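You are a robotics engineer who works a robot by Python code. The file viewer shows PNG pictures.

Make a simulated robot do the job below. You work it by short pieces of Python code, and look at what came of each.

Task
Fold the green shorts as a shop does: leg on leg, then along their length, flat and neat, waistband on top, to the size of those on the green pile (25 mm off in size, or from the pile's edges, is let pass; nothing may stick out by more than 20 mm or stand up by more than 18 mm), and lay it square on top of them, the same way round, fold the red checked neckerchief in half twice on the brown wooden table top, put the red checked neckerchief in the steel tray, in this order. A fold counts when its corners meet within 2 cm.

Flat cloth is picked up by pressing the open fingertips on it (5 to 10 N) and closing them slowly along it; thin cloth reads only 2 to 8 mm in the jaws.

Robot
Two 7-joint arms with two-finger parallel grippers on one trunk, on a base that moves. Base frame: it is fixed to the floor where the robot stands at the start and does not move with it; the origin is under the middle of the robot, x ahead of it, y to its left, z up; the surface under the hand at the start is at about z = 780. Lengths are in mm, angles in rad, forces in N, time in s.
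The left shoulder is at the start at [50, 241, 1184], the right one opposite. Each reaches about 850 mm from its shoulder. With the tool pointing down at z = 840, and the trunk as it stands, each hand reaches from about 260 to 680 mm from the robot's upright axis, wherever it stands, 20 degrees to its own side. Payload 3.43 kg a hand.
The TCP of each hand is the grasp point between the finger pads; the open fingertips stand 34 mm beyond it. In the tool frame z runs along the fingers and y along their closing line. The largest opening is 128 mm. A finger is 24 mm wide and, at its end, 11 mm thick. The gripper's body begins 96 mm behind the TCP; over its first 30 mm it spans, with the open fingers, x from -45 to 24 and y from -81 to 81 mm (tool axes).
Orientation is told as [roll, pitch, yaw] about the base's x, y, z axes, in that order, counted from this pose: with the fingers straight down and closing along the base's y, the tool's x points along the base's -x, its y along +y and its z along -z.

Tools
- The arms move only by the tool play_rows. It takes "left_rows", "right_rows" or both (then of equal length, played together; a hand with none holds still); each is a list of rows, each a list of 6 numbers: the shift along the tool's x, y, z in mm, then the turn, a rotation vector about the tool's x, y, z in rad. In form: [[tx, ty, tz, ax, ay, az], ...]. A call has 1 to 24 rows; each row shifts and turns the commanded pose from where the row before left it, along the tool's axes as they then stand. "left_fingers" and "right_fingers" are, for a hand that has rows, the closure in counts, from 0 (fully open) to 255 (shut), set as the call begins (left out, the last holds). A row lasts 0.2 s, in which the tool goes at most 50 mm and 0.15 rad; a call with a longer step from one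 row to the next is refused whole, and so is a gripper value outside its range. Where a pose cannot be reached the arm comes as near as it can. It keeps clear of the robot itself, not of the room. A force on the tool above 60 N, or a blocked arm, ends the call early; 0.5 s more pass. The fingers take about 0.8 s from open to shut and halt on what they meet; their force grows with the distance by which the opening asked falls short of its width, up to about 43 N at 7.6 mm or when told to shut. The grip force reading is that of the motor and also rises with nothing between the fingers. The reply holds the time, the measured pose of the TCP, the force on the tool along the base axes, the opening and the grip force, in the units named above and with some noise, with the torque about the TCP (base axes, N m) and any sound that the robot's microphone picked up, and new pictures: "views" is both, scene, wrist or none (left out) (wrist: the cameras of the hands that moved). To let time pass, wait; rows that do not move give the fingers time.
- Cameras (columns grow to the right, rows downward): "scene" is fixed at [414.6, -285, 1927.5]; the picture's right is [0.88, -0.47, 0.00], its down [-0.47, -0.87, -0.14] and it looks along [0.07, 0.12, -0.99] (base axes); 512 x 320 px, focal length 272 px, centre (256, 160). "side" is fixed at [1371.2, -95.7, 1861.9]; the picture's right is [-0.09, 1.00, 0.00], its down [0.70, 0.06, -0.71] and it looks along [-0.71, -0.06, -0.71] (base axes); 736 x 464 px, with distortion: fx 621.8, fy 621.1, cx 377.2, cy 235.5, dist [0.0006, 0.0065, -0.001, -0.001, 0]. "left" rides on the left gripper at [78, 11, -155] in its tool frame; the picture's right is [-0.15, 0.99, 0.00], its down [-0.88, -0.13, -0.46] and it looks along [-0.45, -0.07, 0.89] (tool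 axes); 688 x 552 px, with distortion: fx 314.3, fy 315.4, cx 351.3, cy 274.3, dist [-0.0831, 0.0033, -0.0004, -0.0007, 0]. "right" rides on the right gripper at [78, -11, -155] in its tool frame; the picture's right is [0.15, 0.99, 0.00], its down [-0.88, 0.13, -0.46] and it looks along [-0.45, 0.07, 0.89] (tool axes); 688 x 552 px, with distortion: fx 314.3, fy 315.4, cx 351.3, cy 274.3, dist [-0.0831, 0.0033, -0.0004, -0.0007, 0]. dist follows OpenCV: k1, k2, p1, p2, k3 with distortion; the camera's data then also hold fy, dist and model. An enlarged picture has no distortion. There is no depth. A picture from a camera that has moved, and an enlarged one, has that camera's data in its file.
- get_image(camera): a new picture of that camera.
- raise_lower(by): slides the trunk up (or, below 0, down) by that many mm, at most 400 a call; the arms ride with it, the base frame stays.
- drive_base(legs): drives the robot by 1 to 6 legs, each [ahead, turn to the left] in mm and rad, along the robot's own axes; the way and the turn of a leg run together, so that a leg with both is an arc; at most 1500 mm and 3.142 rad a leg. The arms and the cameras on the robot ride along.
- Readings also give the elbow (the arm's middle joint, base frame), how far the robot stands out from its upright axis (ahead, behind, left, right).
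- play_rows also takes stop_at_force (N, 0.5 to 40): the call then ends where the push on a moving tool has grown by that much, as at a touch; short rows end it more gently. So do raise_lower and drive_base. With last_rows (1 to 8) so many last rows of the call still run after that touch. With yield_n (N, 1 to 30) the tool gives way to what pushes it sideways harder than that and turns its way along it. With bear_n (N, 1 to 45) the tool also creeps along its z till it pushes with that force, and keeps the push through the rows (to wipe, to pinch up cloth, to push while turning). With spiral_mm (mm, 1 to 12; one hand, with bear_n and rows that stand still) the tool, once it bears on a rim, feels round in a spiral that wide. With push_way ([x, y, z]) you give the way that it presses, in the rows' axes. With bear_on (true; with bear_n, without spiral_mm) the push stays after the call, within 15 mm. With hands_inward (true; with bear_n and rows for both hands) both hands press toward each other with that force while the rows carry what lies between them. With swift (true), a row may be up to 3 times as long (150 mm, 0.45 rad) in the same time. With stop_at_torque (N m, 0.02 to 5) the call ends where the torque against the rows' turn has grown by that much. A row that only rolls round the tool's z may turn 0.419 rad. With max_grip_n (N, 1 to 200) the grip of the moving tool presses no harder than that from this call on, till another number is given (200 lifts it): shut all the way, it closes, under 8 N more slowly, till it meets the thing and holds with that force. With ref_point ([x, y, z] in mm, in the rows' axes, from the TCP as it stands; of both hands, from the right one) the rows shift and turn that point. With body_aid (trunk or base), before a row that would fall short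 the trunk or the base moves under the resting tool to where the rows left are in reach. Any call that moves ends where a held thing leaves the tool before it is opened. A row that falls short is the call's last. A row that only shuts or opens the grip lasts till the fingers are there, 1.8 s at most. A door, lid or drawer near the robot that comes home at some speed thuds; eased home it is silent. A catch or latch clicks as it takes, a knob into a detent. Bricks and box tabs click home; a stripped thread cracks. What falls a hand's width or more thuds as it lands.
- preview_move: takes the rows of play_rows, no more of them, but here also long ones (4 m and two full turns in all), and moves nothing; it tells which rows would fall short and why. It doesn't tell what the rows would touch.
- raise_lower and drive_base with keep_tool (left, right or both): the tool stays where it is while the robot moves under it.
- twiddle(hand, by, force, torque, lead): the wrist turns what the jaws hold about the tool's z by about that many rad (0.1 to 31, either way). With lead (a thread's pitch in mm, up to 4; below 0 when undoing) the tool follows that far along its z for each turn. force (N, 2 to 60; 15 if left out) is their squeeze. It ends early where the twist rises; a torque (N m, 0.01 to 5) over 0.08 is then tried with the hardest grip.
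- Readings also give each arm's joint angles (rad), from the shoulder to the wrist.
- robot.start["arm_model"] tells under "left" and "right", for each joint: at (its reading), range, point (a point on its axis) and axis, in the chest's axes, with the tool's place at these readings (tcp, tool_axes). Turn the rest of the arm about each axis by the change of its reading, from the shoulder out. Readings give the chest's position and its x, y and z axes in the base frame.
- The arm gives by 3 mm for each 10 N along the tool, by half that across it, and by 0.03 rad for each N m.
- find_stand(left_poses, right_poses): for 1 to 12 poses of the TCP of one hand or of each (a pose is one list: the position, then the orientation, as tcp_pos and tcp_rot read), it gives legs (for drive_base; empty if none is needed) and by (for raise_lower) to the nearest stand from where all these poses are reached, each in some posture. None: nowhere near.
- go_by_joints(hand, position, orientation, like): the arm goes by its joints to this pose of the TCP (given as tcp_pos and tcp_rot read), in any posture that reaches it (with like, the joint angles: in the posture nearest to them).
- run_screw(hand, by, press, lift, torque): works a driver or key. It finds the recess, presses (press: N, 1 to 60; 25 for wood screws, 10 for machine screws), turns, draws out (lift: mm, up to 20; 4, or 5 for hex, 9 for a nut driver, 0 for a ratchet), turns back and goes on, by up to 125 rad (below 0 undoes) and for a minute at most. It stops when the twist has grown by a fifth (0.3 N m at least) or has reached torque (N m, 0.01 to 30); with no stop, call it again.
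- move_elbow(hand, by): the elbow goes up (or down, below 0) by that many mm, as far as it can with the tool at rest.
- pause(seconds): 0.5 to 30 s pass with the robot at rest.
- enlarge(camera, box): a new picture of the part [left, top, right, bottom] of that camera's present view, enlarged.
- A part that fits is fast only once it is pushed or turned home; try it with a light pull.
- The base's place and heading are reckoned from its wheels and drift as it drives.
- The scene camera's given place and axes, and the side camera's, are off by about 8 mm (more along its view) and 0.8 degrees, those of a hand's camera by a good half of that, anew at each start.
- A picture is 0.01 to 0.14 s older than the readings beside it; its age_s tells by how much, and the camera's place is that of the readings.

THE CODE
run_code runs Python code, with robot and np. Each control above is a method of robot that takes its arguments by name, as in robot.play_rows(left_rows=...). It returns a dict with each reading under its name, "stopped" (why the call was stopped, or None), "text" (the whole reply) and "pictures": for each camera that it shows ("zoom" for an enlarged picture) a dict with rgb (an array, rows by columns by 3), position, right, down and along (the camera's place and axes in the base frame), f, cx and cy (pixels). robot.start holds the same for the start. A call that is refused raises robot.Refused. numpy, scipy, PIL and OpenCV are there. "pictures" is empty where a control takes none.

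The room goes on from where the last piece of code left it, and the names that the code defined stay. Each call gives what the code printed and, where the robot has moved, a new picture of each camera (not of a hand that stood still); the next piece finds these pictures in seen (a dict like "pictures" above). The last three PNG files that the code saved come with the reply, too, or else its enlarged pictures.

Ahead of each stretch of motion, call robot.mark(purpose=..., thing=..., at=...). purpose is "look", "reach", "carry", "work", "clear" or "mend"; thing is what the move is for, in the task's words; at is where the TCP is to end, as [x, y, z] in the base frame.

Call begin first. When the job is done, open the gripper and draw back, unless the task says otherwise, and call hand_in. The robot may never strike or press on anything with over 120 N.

Request:
begin()

```text
The code runs in /workdir/runs/start0.
time: 0.0
left_tcp_pos: [478.9, 87.2, 1102.8]
left_tcp_rot: [-0.002, -0.002, -0.002]
left_ft_force: [0.0, 0.0, 0.0]
left_torque: [0.0, 0.0, 0.0]
left_width: 128.0
left_gripper_force: 0.0
left_joint angles: [1.946, 0.391, -1.611, 1.463, -1.237, 1.707, -2.058]
left_elbow: [324.0, 341.0, 1291.0]
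right_tcp_pos: [409.1, -224.8, 992.3]
right_tcp_rot: [0.005, 0.002, -0.005]
right_ft_force: [0.0, 0.0, 0.0]
right_torque: [0.0, 0.0, 0.0]
right_width: 128.0
right_gripper_force: 0.2
right_joint angles: [1.593, 0.932, -1.449, 2.004, -1.496, 1.689, -2.059]
right_elbow: [251.0, -478.0, 1191.0]
trunk travel left (down, up): [-355.0, 46.0]
robot x, y, heading: [0.3, 0.8, 0.002]
stands out: [520.0, 280.0, 400.0, 540.0]
chest position: [-0.0, 0.0, 1183.6]
chest axes: [[1.0, 0.0, 0.0], [0.0, 1.0, 0.0], [0.0, 0.0, 1.0]]
at 0 s; pictures: scene, right, left, side
```

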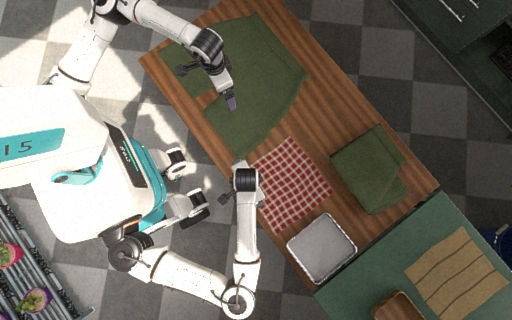

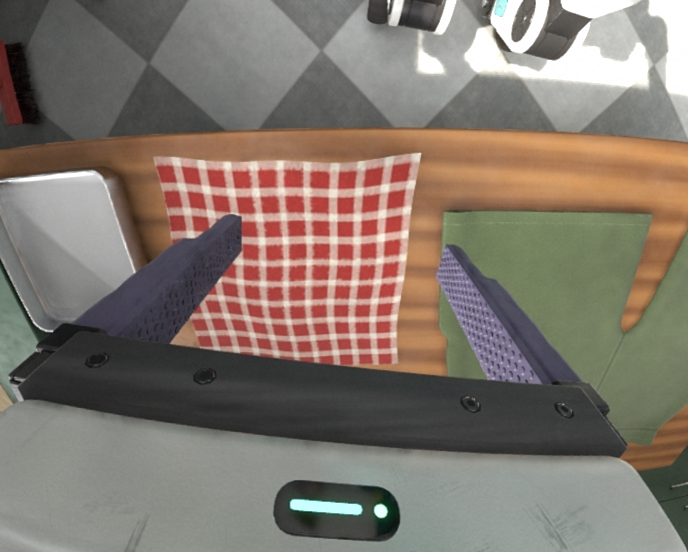

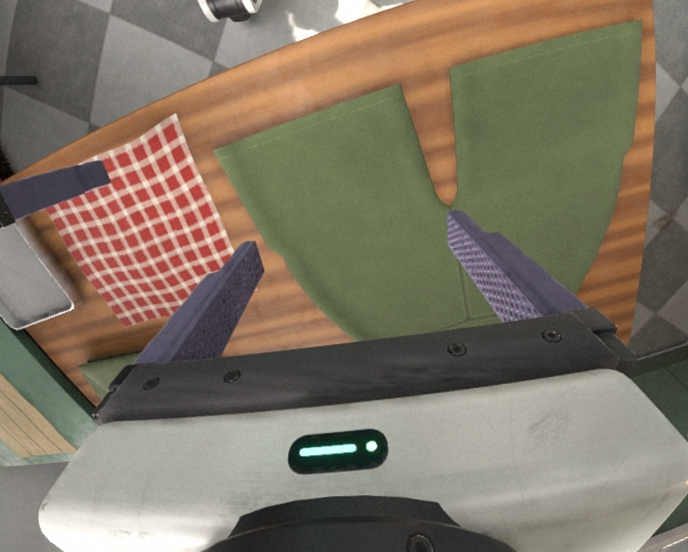

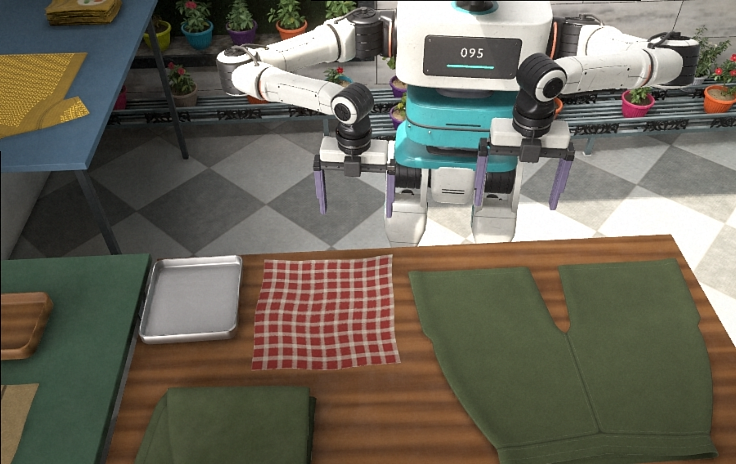

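```python
import numpy as np, cv2, json
from PIL import Image
print(robot.start.keys())
for k,v in robot.start['pictures'].items():
    print(k,{a:(b if a!='rgb' else b.shape) for a,b in v.items()})
print(robot.start['arm_model'])
z1=robot.enlarge(camera='scene',box=[310,105,430,225])
z2=robot.enlarge(camera='scene',box=[140,0,320,170])
z3=robot.enlarge(camera='side',box=[100,350,350,464])
for z in (z1,z2,z3):
    print({a:(b if a!='rgb' else b.shape) for a,b in z['pictures']['zoom'].items()})
```

```text
dict_keys(['stopped', 'text', 'time', 'left_tcp_pos', 'left_tcp_rot', 'left_ft_force', 'left_torque', 'left_width', 'left_gripper_force', 'left_joint angles', 'left_elbow', 'right_tcp_pos', 'right_tcp_rot', 'right_ft_force', 'right_torque', 'right_width', 'right_gripper_force', 'right_joint angles', 'right_elbow', 'trunk travel left (down, up)', 'robot x, y, heading', 'stands out', 'chest position', 'chest axes', 'pictures', 'arm_model'])
scene {'position': array([ 414.6, -285. , 1927.5]), 'right': array([ 0.8807, -0.4737,  0.    ]), 'down': array([-0.4689, -0.8719, -0.1411]), 'along': array([ 0.0668,  0.1243, -0.99  ]), 'f': 272.1, 'cx': 256.0, 'cy': 160.0, 'age_s': 0.047, 'rgb': (320, 512, 3)}
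right {'position': array([ 331.5, -236. , 1148. ]), 'right': array([-0.1392,  0.9902,  0.0053]), 'down': array([0.8824, 0.1216, 0.4544]), 'along': array([ 0.4493,  0.0679, -0.8908]), 'f': 314.3, 'cx': 351.3, 'cy': 274.3, 'fy': 315.4, 'dist': array([-0.0831,  0.0033, -0.0004, -0.0007,  0.    ]), 'model': 'radial', 'age_s': 0.04, 'rgb': (552, 688, 3)}
left {'position': array([ 401.1,   98.1, 1258.4]), 'right': array([ 1.500e-01,  9.887e-01, -7.000e-04]), 'down': array([ 0.8797, -0.1331,  0.4566]), 'along': array([ 0.4513, -0.0691, -0.8896]), 'f': 314.3, 'cx': 351.3, 'cy': 274.3, 'fy': 315.4, 'dist': array([-0.0831,  0.0033, -0.0004, -0.0007,  0.    ]), 'model': 'radial', 'age_s': 0.031, 'rgb': (552, 688, 3)}
side {'position': array([1371.2,  -95.7, 1861.9]), 'right': array([-0.0882,  0.9961,  0.    ]), 'down': array([ 0.7026,  0.0622, -0.7089]), 'along': array([-0.7061, -0.0625, -0.7053]), 'f': 621.8, 'cx': 377.2, 'cy': 235.5, 'fy': 621.1, 'dist': array([ 0.0006,  0.0065, -0.001 , -0.001 ,  0.    ]), 'model': 'radial', 'age_s': 0.072, 'rgb': (464, 736, 3)}
{'left': {'at': [1.94604, 0.39148, -1.61094, 1.46189, -1.23657, 1.7078, -2.05687], 'range': [[-1.15192, 2.96706], [-0.40143, 2.56563], [-2.56563, 2.56563], [0.03491, 2.51327], [-2.86234, 2.86234], [-2.00713, 2.00713], [-3.00197, 3.00197]], 'point': [[50.0, 176.7, 0.0], [50.0, 241.1, 0.0], [130.0, 276.6, 31.5], [324.0, 341.0, 107.1], [384.5, 266.4, 126.9], [478.5, 87.5, 155.2], [478.6, 87.5, 100.2]], 'axis': [[0.0, -1.0, 0.0], [-0.3665, 0.0, 0.9304], [-0.86, -0.3815, -0.3388], [0.352, 0.0371, -0.9353], [-0.4606, 0.8767, -0.1386], [0.8852, 0.4652, 0.0009], [-0.0017, 0.0014, 1.0]], 'slides': [False, False, False, False, False, False, False], 'tcp': [478.9, 87.2, -80.8], 'tool_axes': [[-1.0, 0.0022, -0.0017], [0.0022, 1.0, -0.0014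], [0.0017, -0.0014, -1.0]]}, 'right': {'at': [1.59314, 0.93253, -1.44845, 2.00329, -1.4961, 1.68913, -2.05949], 'range': [[-1.15192, 2.96706], [-0.40143, 2.56563], [-2.56563, 2.56563], [0.03491, 2.51327], [-2.86234, 2.86234], [-2.00713, 2.00713], [-3.00197, 3.00197]], 'point': [[50.0, -176.8, 0.0], [50.0, -241.2, 0.0], [105.4, -315.8, 1.2], [250.5, -478.3, 6.9], [313.3, -404.1, 20.0], [409.4, -225.9, 44.7], [409.4, -225.6, -10.3]], 'axis': [[0.0, -1.0, 0.0], [0.0223, 0.0, -0.9998], [0.5957, -0.8031, 0.0133], [-0.12, -0.0727, 0.9901], [0.4714, 0.8735, 0.1213], [-0.8802, 0.4746, 0.0034], [-0.0015, 0.0044, -1.0]], 'slides': [False, False, False, False, False, False, False], 'tcp': [409.1, -224.8, -191.3], 'tool_axes': [[-1.0, 0.0057, 0.0015], [0.0057, 1.0, 0.0044], [-0.0015, 0.0044, -1.0]]}}
{'position': array([ 414.6, -285. , 1927.5]), 'right': array([ 0.8807, -0.4737,  0.    ]), 'down': array([-0.4689, -0.8719, -0.1411]), 'along': array([ 0.0668,  0.1243, -0.99  ]), 'f': 725.6, 'cx': -48.0, 'cy': 146.7, 'age_s': 0.047, 'rgb': (320, 512, 3)}
{'position': array([ 414.6, -285. , 1927.5]), 'right': array([ 0.8807, -0.4737,  0.    ]), 'down': array([-0.4689, -0.8719, -0.1411]), 'along': array([ 0.0668,  0.1243, -0.99  ]), 'f': 512.2, 'cx': 304.9, 'cy': 301.2, 'age_s': 0.047, 'rgb': (320, 512, 3)}
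{'position': array([1371.2,  -95.7, 1861.9]), 'right': array([-0.0882,  0.9961,  0.    ]), 'down': array([ 0.7026,  0.0622, -0.7089]), 'along': array([-0.7061, -0.0625, -0.7053]), 'f': 1833.6, 'cx': 815.9, 'cy': -233.4, 'age_s': 0.072, 'rgb': (461, 736, 3)}
at 0 s; pictures: 002_zoom.png, 003_zoom.png, 004_zoom.png
```

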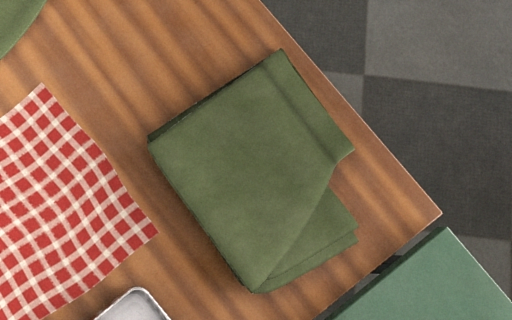

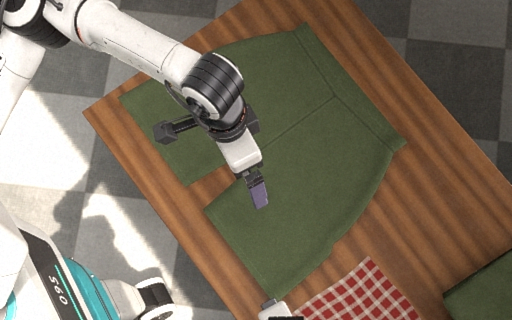

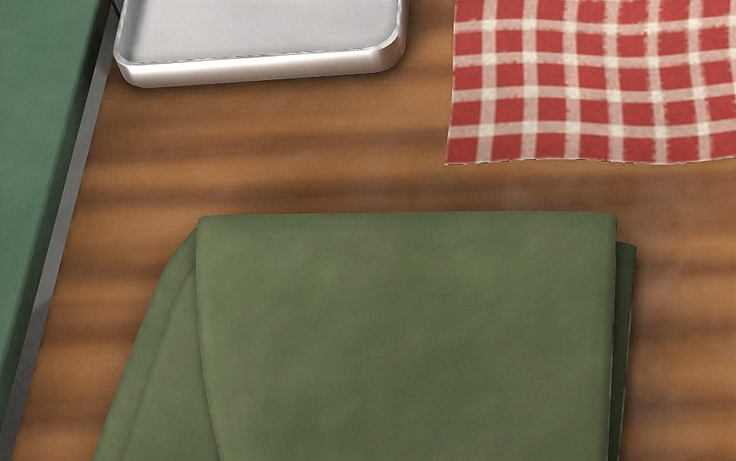

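```python
def proj(cam,P):
    P=np.asarray(P,float); d=P-cam['position']
    x=d@cam['right']; y=d@cam['down']; z=d@cam['along']
    u=x/z; v=y/z
    if 'dist' in cam and cam['dist'] is not None:
        k1,k2,p1,p2,k3=cam['dist']; r2=u*u+v*v
        s=1+k1*r2+k2*r2*r2+k3*r2**3
        u,v=u*s+2*p1*u*v+p2*(r2+2*u*u), v*s+p1*(r2+2*v*v)+2*p2*u*v
    return np.stack([cam['f']*u+cam['cx'],cam.get('fy',cam['f'])*v+cam['cy']],-1)
def ray(cam,px):
    u=(px[0]-cam['cx'])/cam['f']; v=(px[1]-cam['cy'])/cam.get('fy',cam['f'])
    if 'dist' in cam and cam['dist'] is not None:
        k1,k2,p1,p2,k3=cam['dist']; u0,v0=u,v
        for _ in range(30):
            r2=u*u+v*v; s=1+k1*r2+k2*r2*r2+k3*r2**3
            u,v=(u0-2*p1*u*v-p2*(r2+2*u*u))/s,(v0-p1*(r2+2*v*v)-2*p2*u*v)/s
    d=u*cam['right']+v*cam['down']+cam['along']
    return d/np.linalg.norm(d)
def unproj(cam,px,z=780):
    d=ray(cam,px); t=(z-cam['position'][2])/d[2]
    return cam['position']+t*d
def tri(obs):
    A=np.zeros((3,3));b=np.zeros(3)
    for cam,px in obs:
        d=ray(cam,px); M=np.eye(3)-np.outer(d,d); A+=M; b+=M@cam['position']
    return np.linalg.solve(A,b)
# top-down: picture up = +x, picture left = +y
def ortho(cam,xr,yr,z=780,s=1.0,mask=False):
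    xs=np.arange(xr[1],xr[0],-1/s); ys=np.arange(yr[1],yr[0],-1/s)
    X,Y=np.meshgrid(xs,ys,indexing='ij')
    P=np.stack([X,Y,np.full_like(X,z)],-1)
    uv=proj(cam,P).astype(np.float32)
    d=P-cam['position']; zz=d@cam['along']
    r=np.hypot(d@cam['right'],d@cam['down'])/np.maximum(zz,1e-6)
    uv[(zz<=0)|(r>1.9)]=-100
    uv-=0.5
    img=cv2.remap(np.ascontiguousarray(cam['rgb']),uv[...,0],uv[...,1],cv2.INTER_CUBIC)
    if mask:
        h,w=cam['rgb'].shape[:2]
        m=(uv[...,0]>1)&(uv[...,0]<w-2)&(uv[...,1]>1)&(uv[...,1]<h-2)
        return img,m
    return img
def grid(img,xr,yr,s,step=50):
    img=img.copy(); ov=img.copy()
    for x in range(int(np.ceil(xr[0]/step))*step,int(xr[1])+1,step):
        r=int(round((xr[1]-x)*s)); cv2.line(ov,(0,r),(img.shape[1],r),(255,255,255),1)
    for y in range(int(np.ceil(yr[0]/step))*step,int(yr[1])+1,step):
        c=int(round((yr[1]-y)*s)); cv2.line(ov,(c,0),(c,img.shape[0]),(255,255,255),1)
    img=cv2.addWeighted(ov,0.25,img,0.75,0)
    for x in range(int(np.ceil(xr[0]/step))*step,int(xr[1])+1,step):
        r=int(round((xr[1]-x)*s)); cv2.putText(img,str(x),(2,r-2),cv2.FONT_HERSHEY_SIMPLEX,0.4,(255,255,0),1)
    for y in range(int(np.ceil(yr[0]/step))*step,int(yr[1])+1,step):
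        c=int(round((yr[1]-y)*s)); cv2.putText(img,str(y),(c+2,12),cv2.FONT_HERSHEY_SIMPLEX,0.4,(0,255,255),1)
    return img
def mosaic(name,xr,yr,z=780,s=1.0,zoom=4):
    base=robot.get_image(camera=name)['pictures'][name]
    h,w=base['rgb'].shape[:2]
    out=ortho(base,xr,yr,z,s)
    C=proj(base,np.array([[x,y,z] for x in xr for y in yr]))
    l,t=np.maximum(C.min(0),0); r,b=np.minimum(C.max(0),[w,h])
    tw,th=w/zoom,h/zoom
    nx=max(1,int(np.ceil((r-l)/(tw*0.92)))); ny=max(1,int(np.ceil((b-t)/(th*0.92))))
    for cx in np.linspace(l,max(l,r-tw),nx):
        for cy in np.linspace(t,max(t,b-th),ny):
            x0=int(min(cx,w-tw)); y0=int(min(cy,h-th))
            zc=robot.enlarge(camera=name,box=[x0,y0,int(x0+tw),int(y0+th)])['pictures']['zoom']
            im,m=ortho(zc,xr,yr,z,s,mask=True)
            out[m]=im[m]
    return out
def save(img,name): Image.fromarray(img).save(name)
XR=(250,950);YR=(-750,520)
m1=mosaic('scene',XR,YR,780,1.1); save(grid(m1,XR,YR,1.1),'scene_o.png')
m2=mosaic('side',XR,YR,780,1.1,zoom=2); save(grid(m2,XR,YR,1.1),'side_o.png')
S0=robot.start['pictures']
a=grid(ortho(S0['left'],XR,YR,780,0.9),XR,YR,0.9);b=grid(ortho(S0['right'],XR,YR,780,0.9),XR,YR,0.9)
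save(np.vstack([a,b]),'hands_o.png')
```

```text
at 0 s; pictures: scene_o.png, side_o.png, hands_o.png
```

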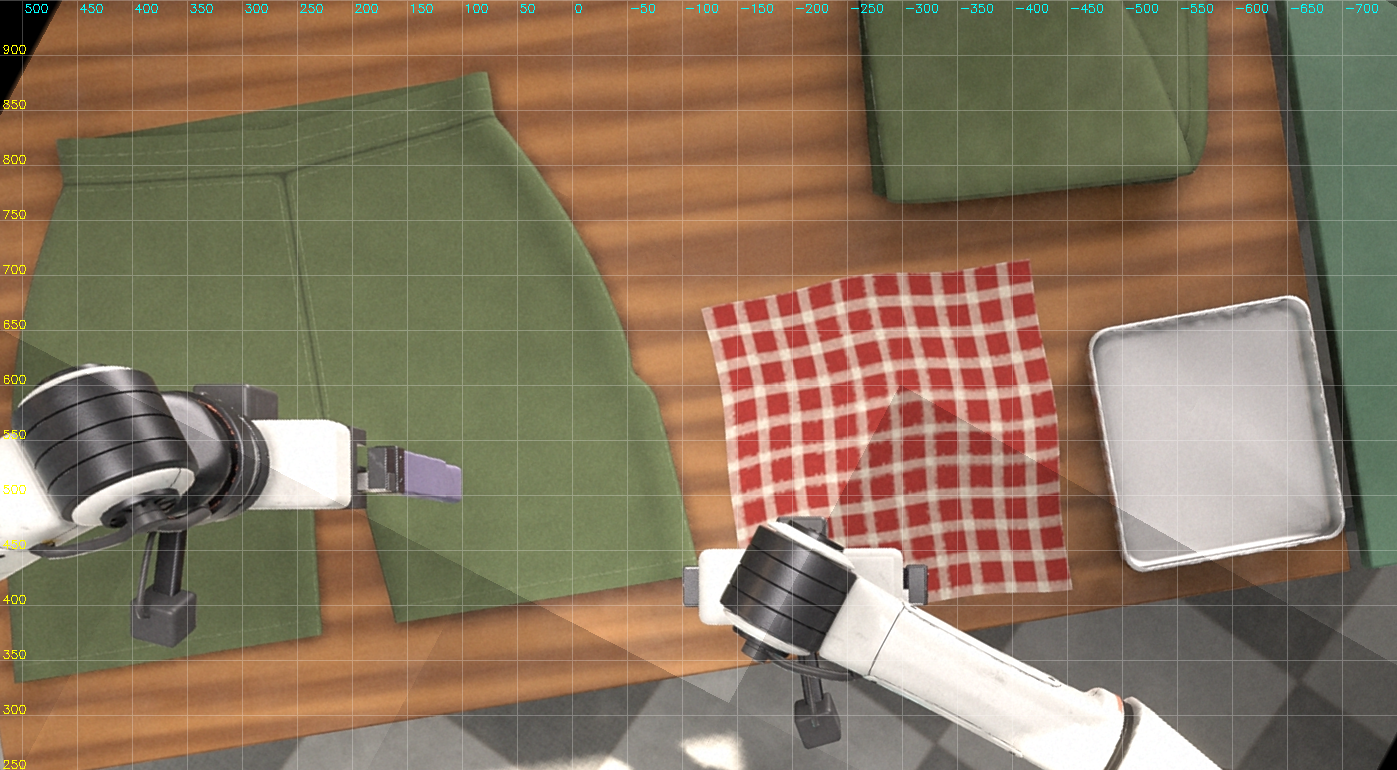

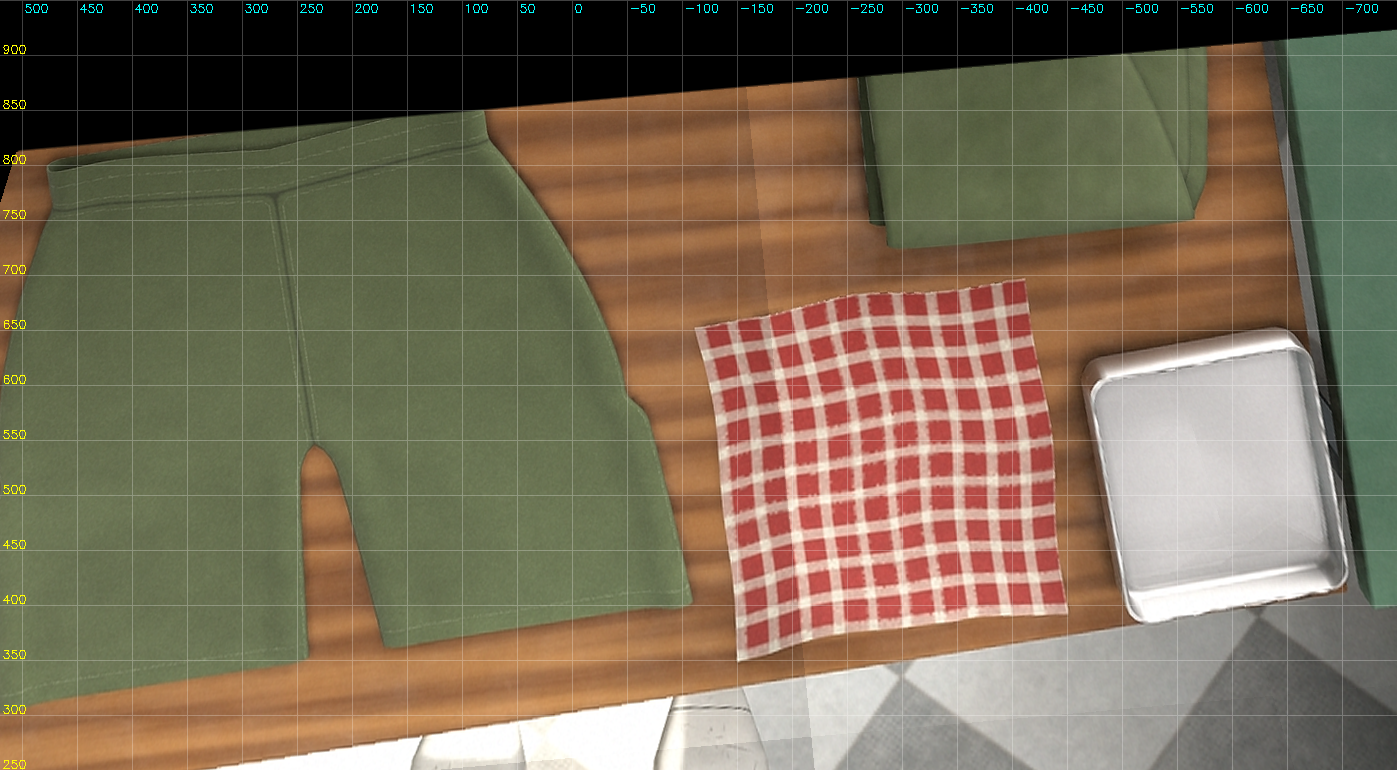

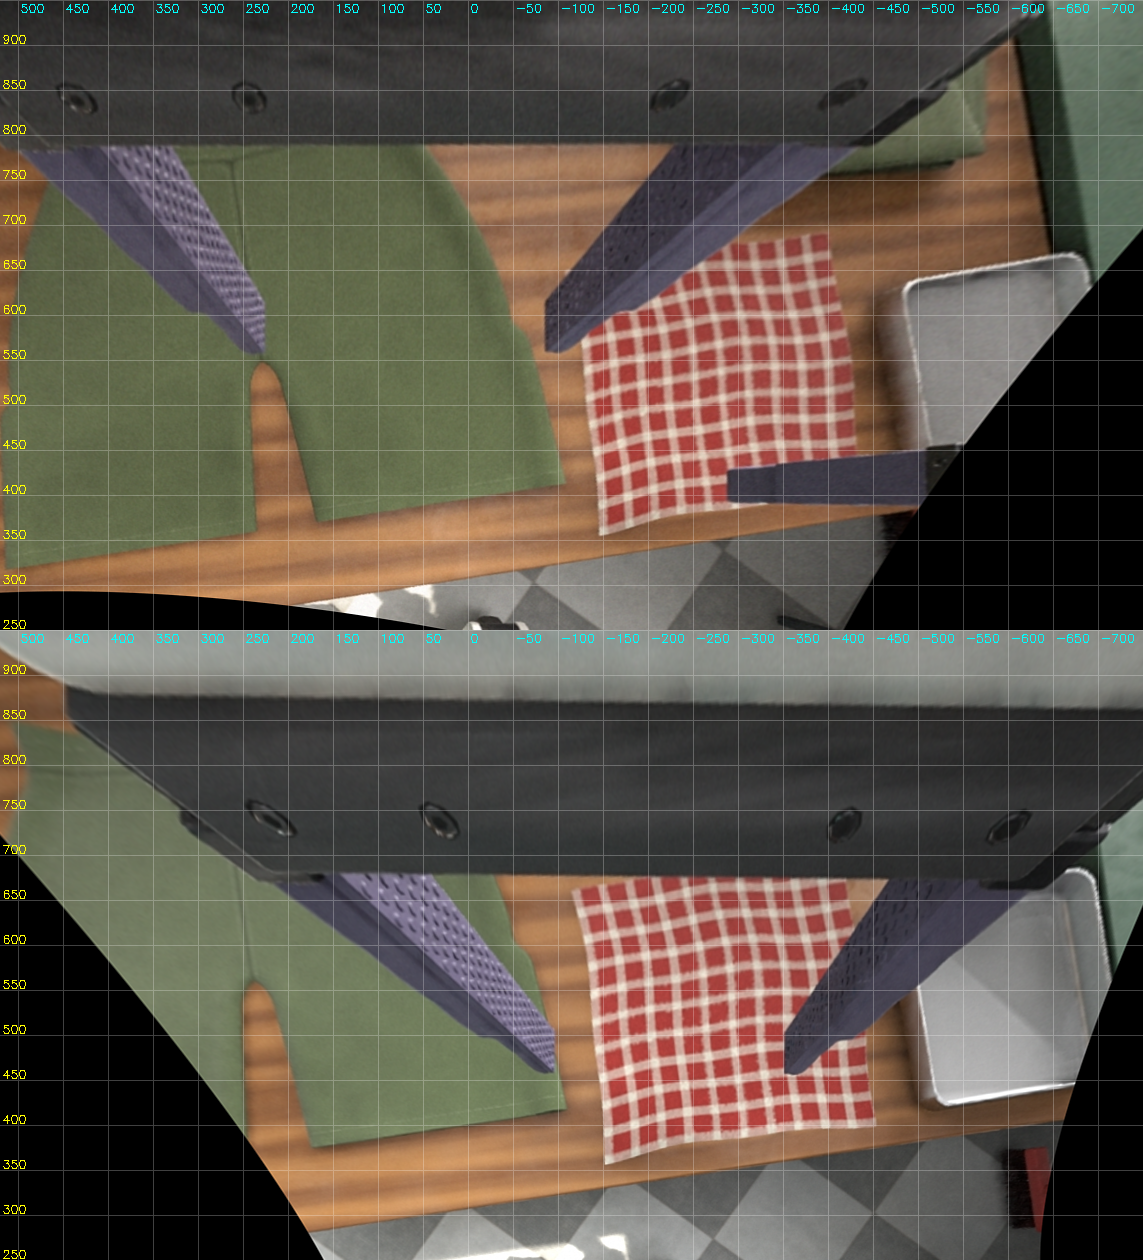

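```python
XR=(250,1150);YR=(-750,600)
m1=mosaic('scene',XR,YR,780,1.0); save(grid(m1,XR,YR,1.0),'scene_o.png')
XP=(700,1100);YP=(-650,-200)
m3=mosaic('scene',XP,YP,800,2.2,zoom=6); save(grid(m3,XP,YP,2.2),'pile_o.png')
zs=robot.enlarge(camera='side',box=[290,100,600,250])['pictures']['zoom']; save(zs['rgb'],'side_f.png')
print({a:(b if a!='rgb' else b.shape) for a,b in zs.items()})
```

```text
{'position': array([1371.2,  -95.7, 1861.9]), 'right': array([-0.0882,  0.9961,  0.    ]), 'down': array([ 0.7026,  0.0622, -0.7089]), 'along': array([-0.7061, -0.0625, -0.7053]), 'f': 1475.2, 'cx': 206.8, 'cy': 373.7, 'age_s': 0.072, 'rgb': (461, 736, 3)}
at 0 s; pictures: scene_o.png, pile_o.png, side_f.png
```

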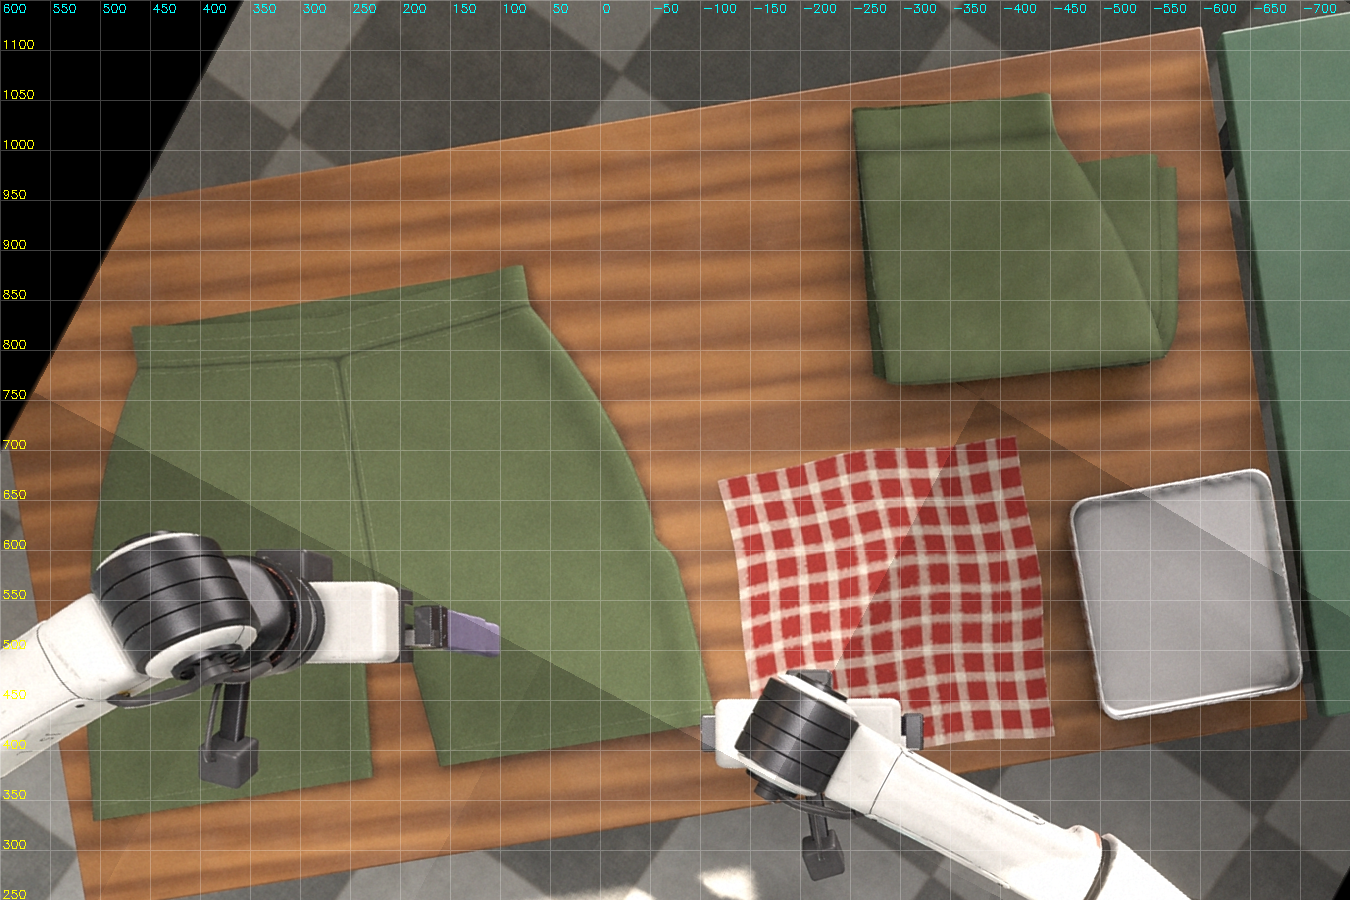

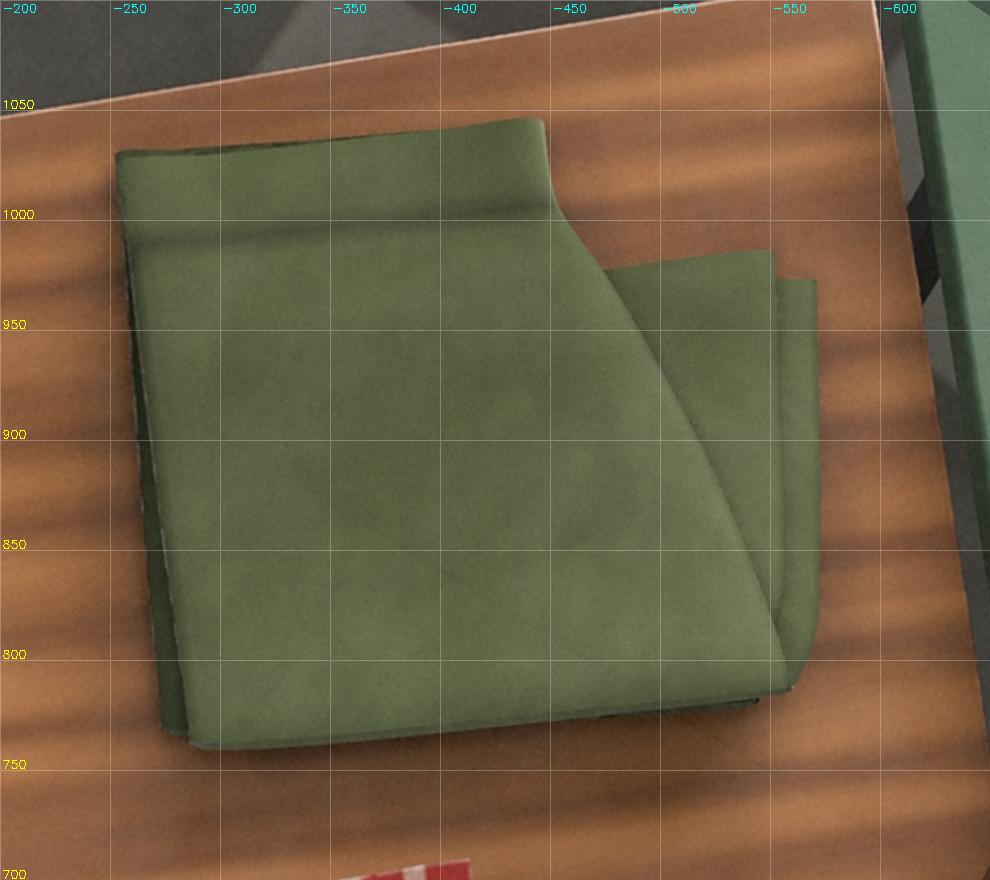

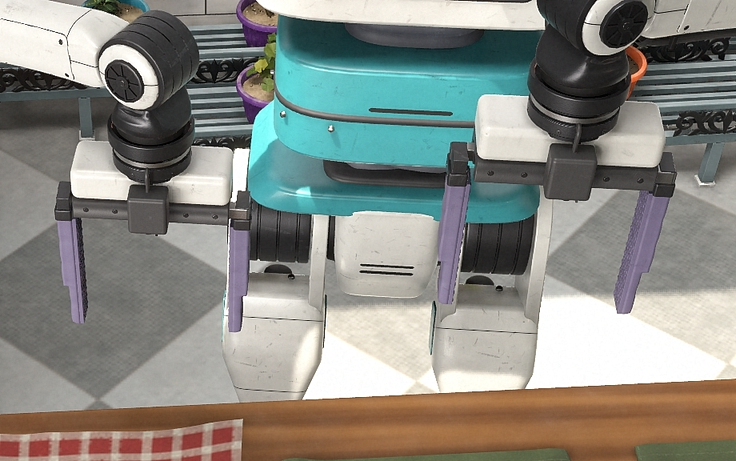

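```python
from scipy.spatial.transform import Rotation as Rot
R0=np.diag([-1.,1,-1])
def Rof(rpy): return Rot.from_euler('xyz',rpy).as_matrix()@R0
def rpyof(R): return Rot.from_matrix(R@R0).as_euler('xyz')
st=robot.start
def tips(st,h):
    R=Rof(st[h+'_tcp_rot']); p=np.array(st[h+'_tcp_pos']); w=st[h+'_width']/2
    return {(sx,sy,o):p+R@np.array([sx*12,sy*(w+o*11),34]) for sx in(-1,1) for sy in(-1,1) for o in (0,1)}
tiles=[];Z={}
def zoomat(name,P,half=20):
    c=S0[name]; u=proj(c,P); h,w=c['rgb'].shape[:2]
    hw=w/12; hh=h/12
    l=int(np.clip(u[0]-hw,0,w-2*hw-1)); t=int(np.clip(u[1]-hh,0,h-2*hh-1))
    return robot.enlarge(camera=name,box=[l,t,int(l+2*hw),int(t+2*hh)])['pictures']['zoom']
for name,h,sy in [('side','left',1),('side','left',-1),('side','right',1),('side','right',-1),('scene','left',-1),('left','left',1),('left','left',-1),('right','right',1),('right','right',-1)]:
    T=tips(st,h); P=np.mean([v for k,v in T.items() if k[1]==sy],0)
    z=zoomat(name,P); Z[(name,h,sy)]=z
    u=proj(z,P); l,t=int(u[0]-110),int(u[1]-110)
    im=cv2.copyMakeBorder(z['rgb'],200,200,200,200,cv2.BORDER_CONSTANT)[t+200:t+420,l+200:l+420]
    im=cv2.resize(im,None,fx=2,fy=2,interpolation=cv2.INTER_CUBIC)
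    for k,v in T.items():
        if k[1]==sy:
            q=(proj(z,v)-[l,t])*2; cv2.circle(im,(int(q[0]),int(q[1])),2,(255,255,0) if k[2] else (255,0,0),-1)
            print(name,h,k,q.round(0))
    z['off']=(l,t)
    cv2.putText(im,f'{name} {h} {sy}',(5,15),0,0.5,(0,255,0),1)
    tiles.append(im)
save(np.vstack([np.hstack(tiles[i*3:i*3+3]) for i in range(3)]),'tips.png')
za=robot.enlarge(camera='scene',box=[60,110,250,260])['pictures']['zoom']; save(cv2.resize(za['rgb'],None,fx=2,fy=2,interpolation=cv2.INTER_CUBIC),'body_scene.png')
zb=robot.enlarge(camera='side',box=[340,60,580,250])['pictures']['zoom']; save(cv2.resize(zb['rgb'],None,fx=1.5,fy=1.5,interpolation=cv2.INTER_CUBIC),'body_side.png')
```

```text
side left (-1, 1, 0) [193. 269.]
side left (-1, 1, 1) [264. 274.]
side left (1, 1, 0) [177. 167.]
side left (1, 1, 1) [247. 172.]
side left (-1, -1, 0) [257. 275.]
side left (-1, -1, 1) [187. 270.]
side left (1, -1, 0) [253. 174.]
side left (1, -1, 1) [184. 170.]
side right (-1, 1, 0) [184. 266.]
side right (-1, 1, 1) [246. 270.]
side right (1, 1, 0) [195. 174.]
side right (1, 1, 1) [257. 177.]
side right (-1, -1, 0) [242. 268.]
side right (-1, -1, 1) [180. 264.]
side right (1, -1, 0) [262. 177.]
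side right (1, -1, 1) [201. 173.]
scene left (-1, -1, 0) [250. 184.]
scene left (-1, -1, 1) [269. 218.]
scene left (1, -1, 0) [172. 224.]
scene left (1, -1, 1) [190. 259.]
left left (-1, 1, 0) [122. 434.]
left left (-1, 1, 1) [318. 407.]
left left (1, 1, 0) [120.  26.]
left left (1, 1, 1) [327.  -3.]
left left (-1, -1, 0) [372. 393.]
left left (-1, -1, 1) [190. 418.]
left left (1, -1, 0) [253.  15.]
left left (1, -1, 1) [61. 42.]
right right (-1, 1, 0) [ 70. 393.]
right right (-1, 1, 1) [252. 417.]
right right (1, 1, 0) [188.  15.]
right right (1, 1, 1) [379.  41.]
right right (-1, -1, 0) [323. 434.]
right right (-1, -1, 1) [125. 408.]
right right (1, -1, 0) [323.  26.]
right right (1, -1, 1) [115.  -3.]
at 0 s; pictures: tips.png, body_scene.png, body_side.png
```

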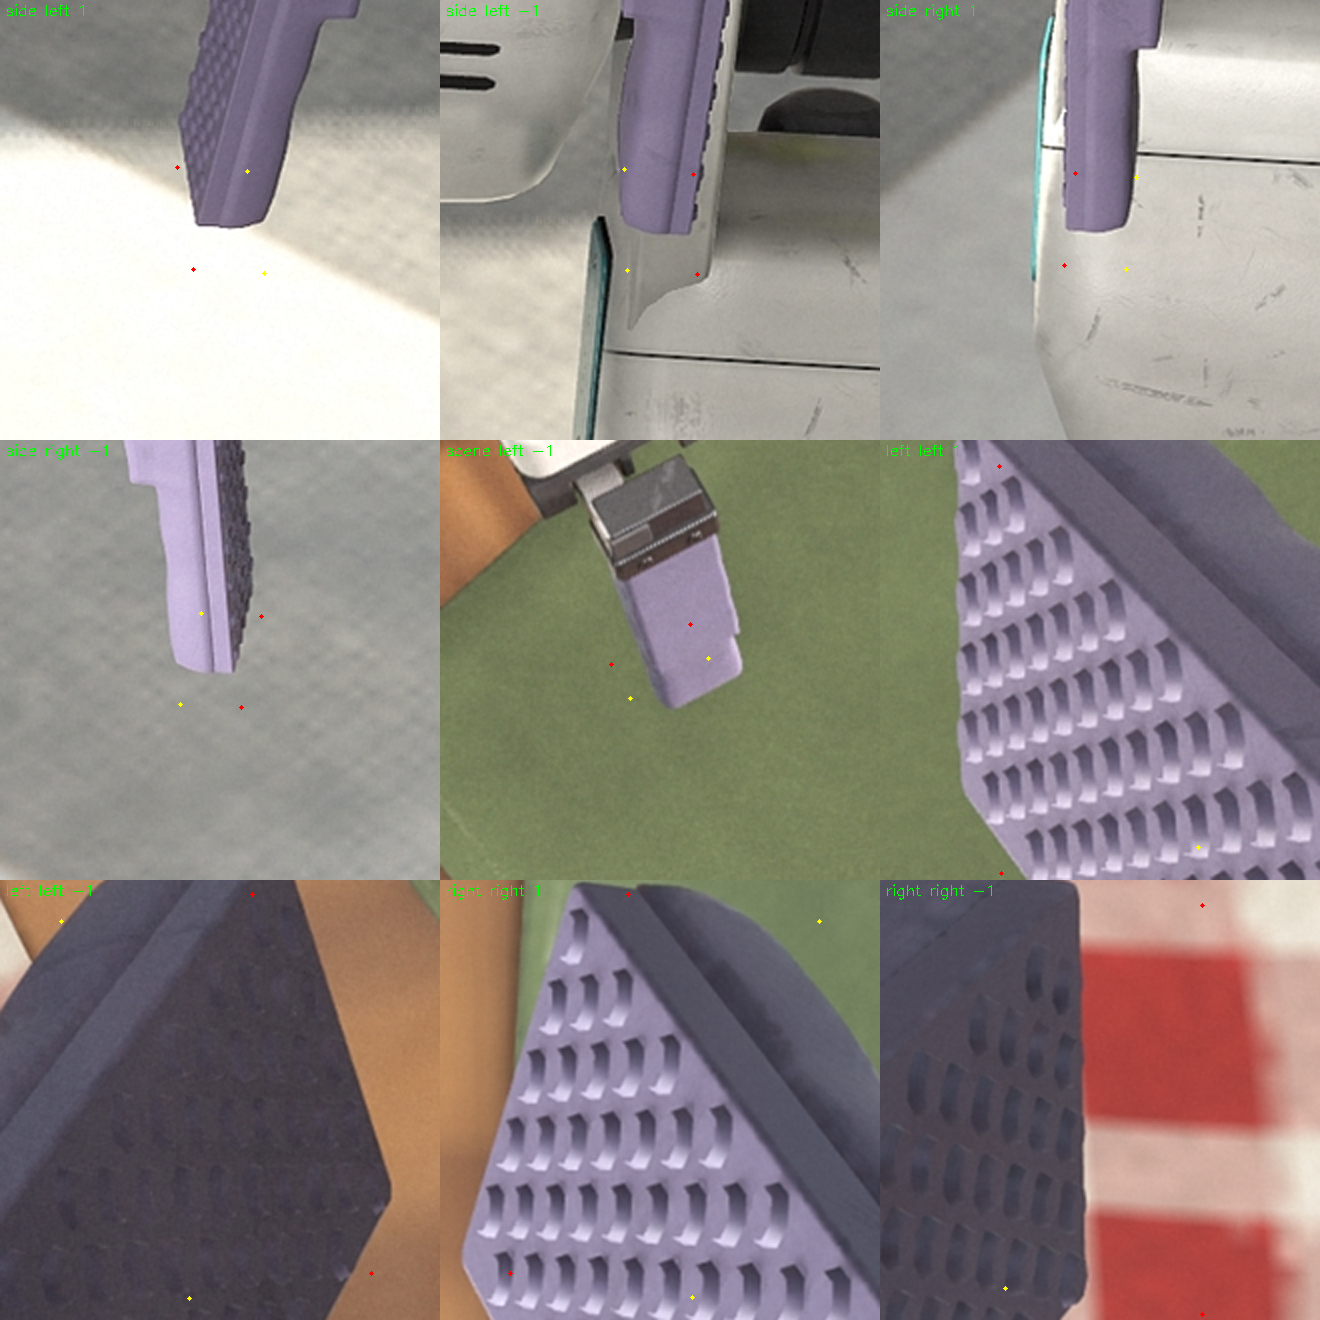

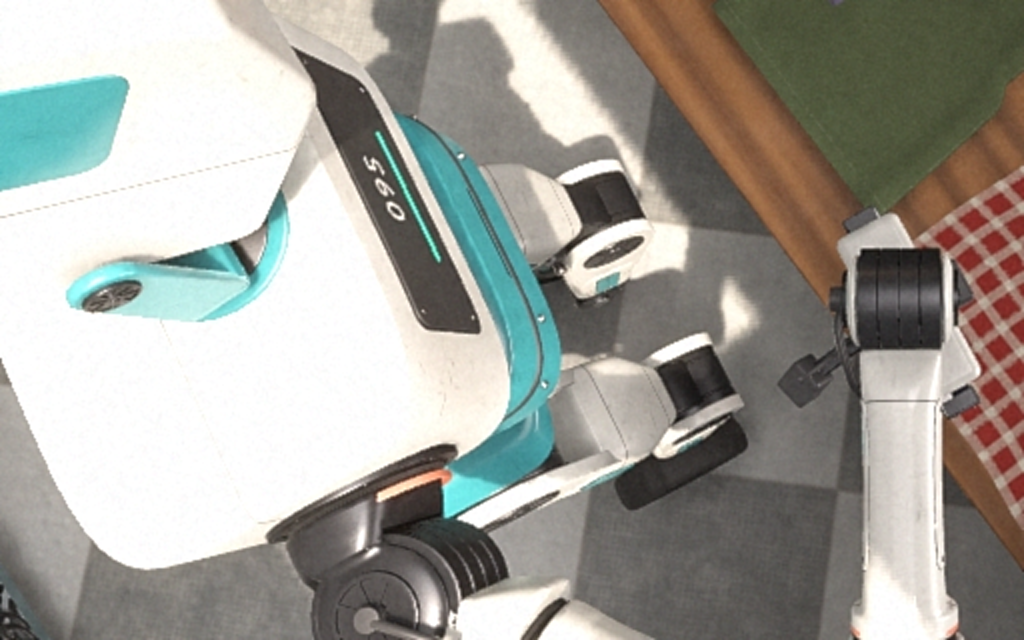

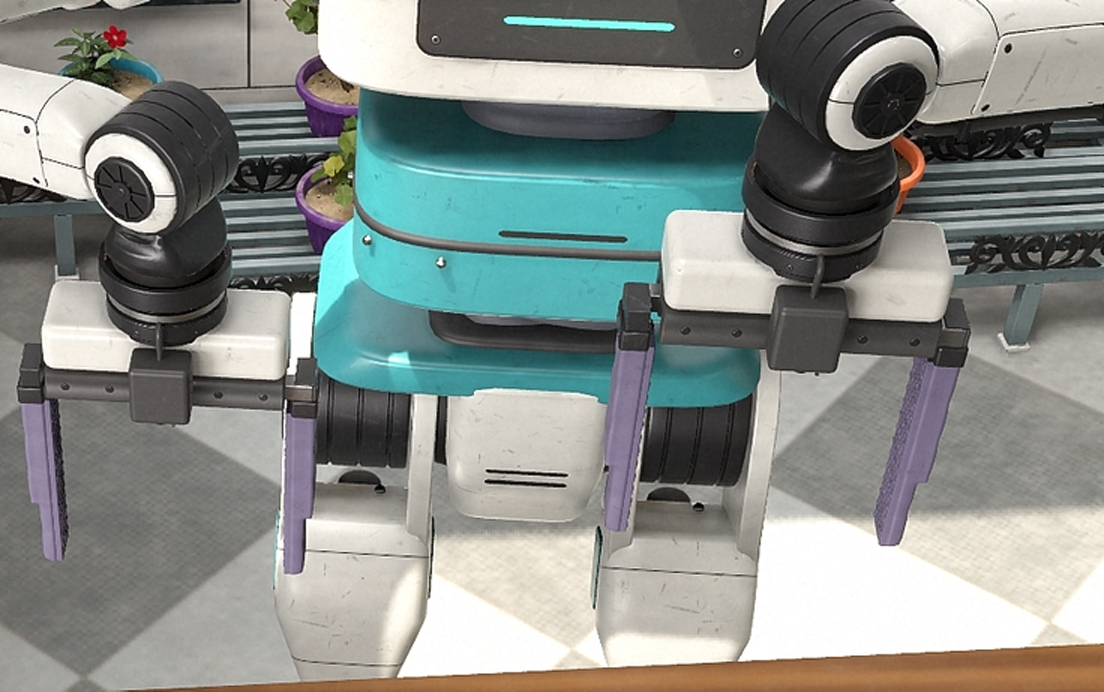

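```python
from scipy.optimize import least_squares
def corr(cam,d):
    # d: shift (right,down,along) mm and turn about (right,down,along) in the camera's axes
    A=np.stack([cam['right'],cam['down'],cam['along']],1)
    B=A@Rot.from_rotvec(d[3:]).as_matrix()
    c=dict(cam); c['position']=cam['position']+A@d[:3]; c['right'],c['down'],c['along']=B.T
    return c
KN=[] # (camera name, cam, px, world point, sigma px)
def addtip(name,h,sy,key,q,sig):
    z=Z[(name,h,sy)]; px=np.array(q)/2+z['off']; T=tips(st,h)
    P=T[key] if isinstance(key,tuple) else np.mean([T[k] for k in key],0)
    KN.append((name,z,px,P,sig))
addtip('side','left',1,(-1,1,0),(197,227),3)
addtip('side','left',-1,(-1,-1,0),(253,236),3)
addtip('side','right',1,(-1,1,0),(186,232),3)
addtip('side','right',-1,(-1,-1,0),(236,233),3)
addtip('scene','left',-1,[(-1,-1,1),(1,-1,1)],(268,252),3)
addtip('left','left',1,(-1,1,0),(83,350),6)
addtip('left','left',-1,(-1,-1,0),(392,315),6)
addtip('right','right',1,(-1,1,0),(22,375),6)
addtip('right','right',1,(1,1,0),(135,3),6)
addtip('right','right',-1,(-1,-1,0),(207,405),6)
addtip('right','right',-1,(1,-1,0),(198,3),6)
# table features: rough places in each camera's own top-down map, refined by matching
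rough={
 'nFL':{'scene':(669.1,-118.2),'side':(652.7,-111.8),'right':(661,-115)},
 'nFR':{'scene':(712.7,-415.5),'side':(695.5,-411.8),'left':(691,-399)},
 'nNR':{'scene':(414.5,-454.5),'side':(392.7,-450),'right':(399,-452)},
 'nNL':{'side':(349,-150),'right':(357,-152),'left':(356,-146)},
 'Rin':{'scene':(383.6,160),'side':(361.8,169),'left':(370,167),'right':(376,174)},
 'Lin':{'scene':(373.6,228.2),'side':(352.7,240.9),'left':(360,235)},
 'Rout':{'side':(400.9,-109),'left':(412,-107),'right':(418,-108)},
 'Lout':{'scene':(330,506.4),'left':(317,514)},
 'junc':{'scene':(790.9,261.8),'side':(772.7,269),'left':(771,263)},
 'crotch':{'side':(545,234),'left':(548,229),'right':(558,236)},
}
tiles=[];ZF={}
for k,v in rough.items():
    row=[]
    for name in ['scene','side','left','right']:
        if name in v:
            x,y=v[name]; z=zoomat(name,np.array([x,y,780.])); ZF[k,name]=z
            im=ortho(z,(x-15,x+15),(y-15,y+15),780,5).copy()
            cv2.drawMarker(im,(75,75),(0,255,255),cv2.MARKER_CROSS,9,1); cv2.putText(im,k+' '+name,(2,12),0,0.4,(255,255,255),1)
        else: im=np.zeros((150,150,3),np.uint8)
        row.append(im[:150,:150])
    tiles.append(np.vstack(row))
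save(np.hstack(tiles),'feat.png')
```

```text
at 0 s; pictures: feat.png
```

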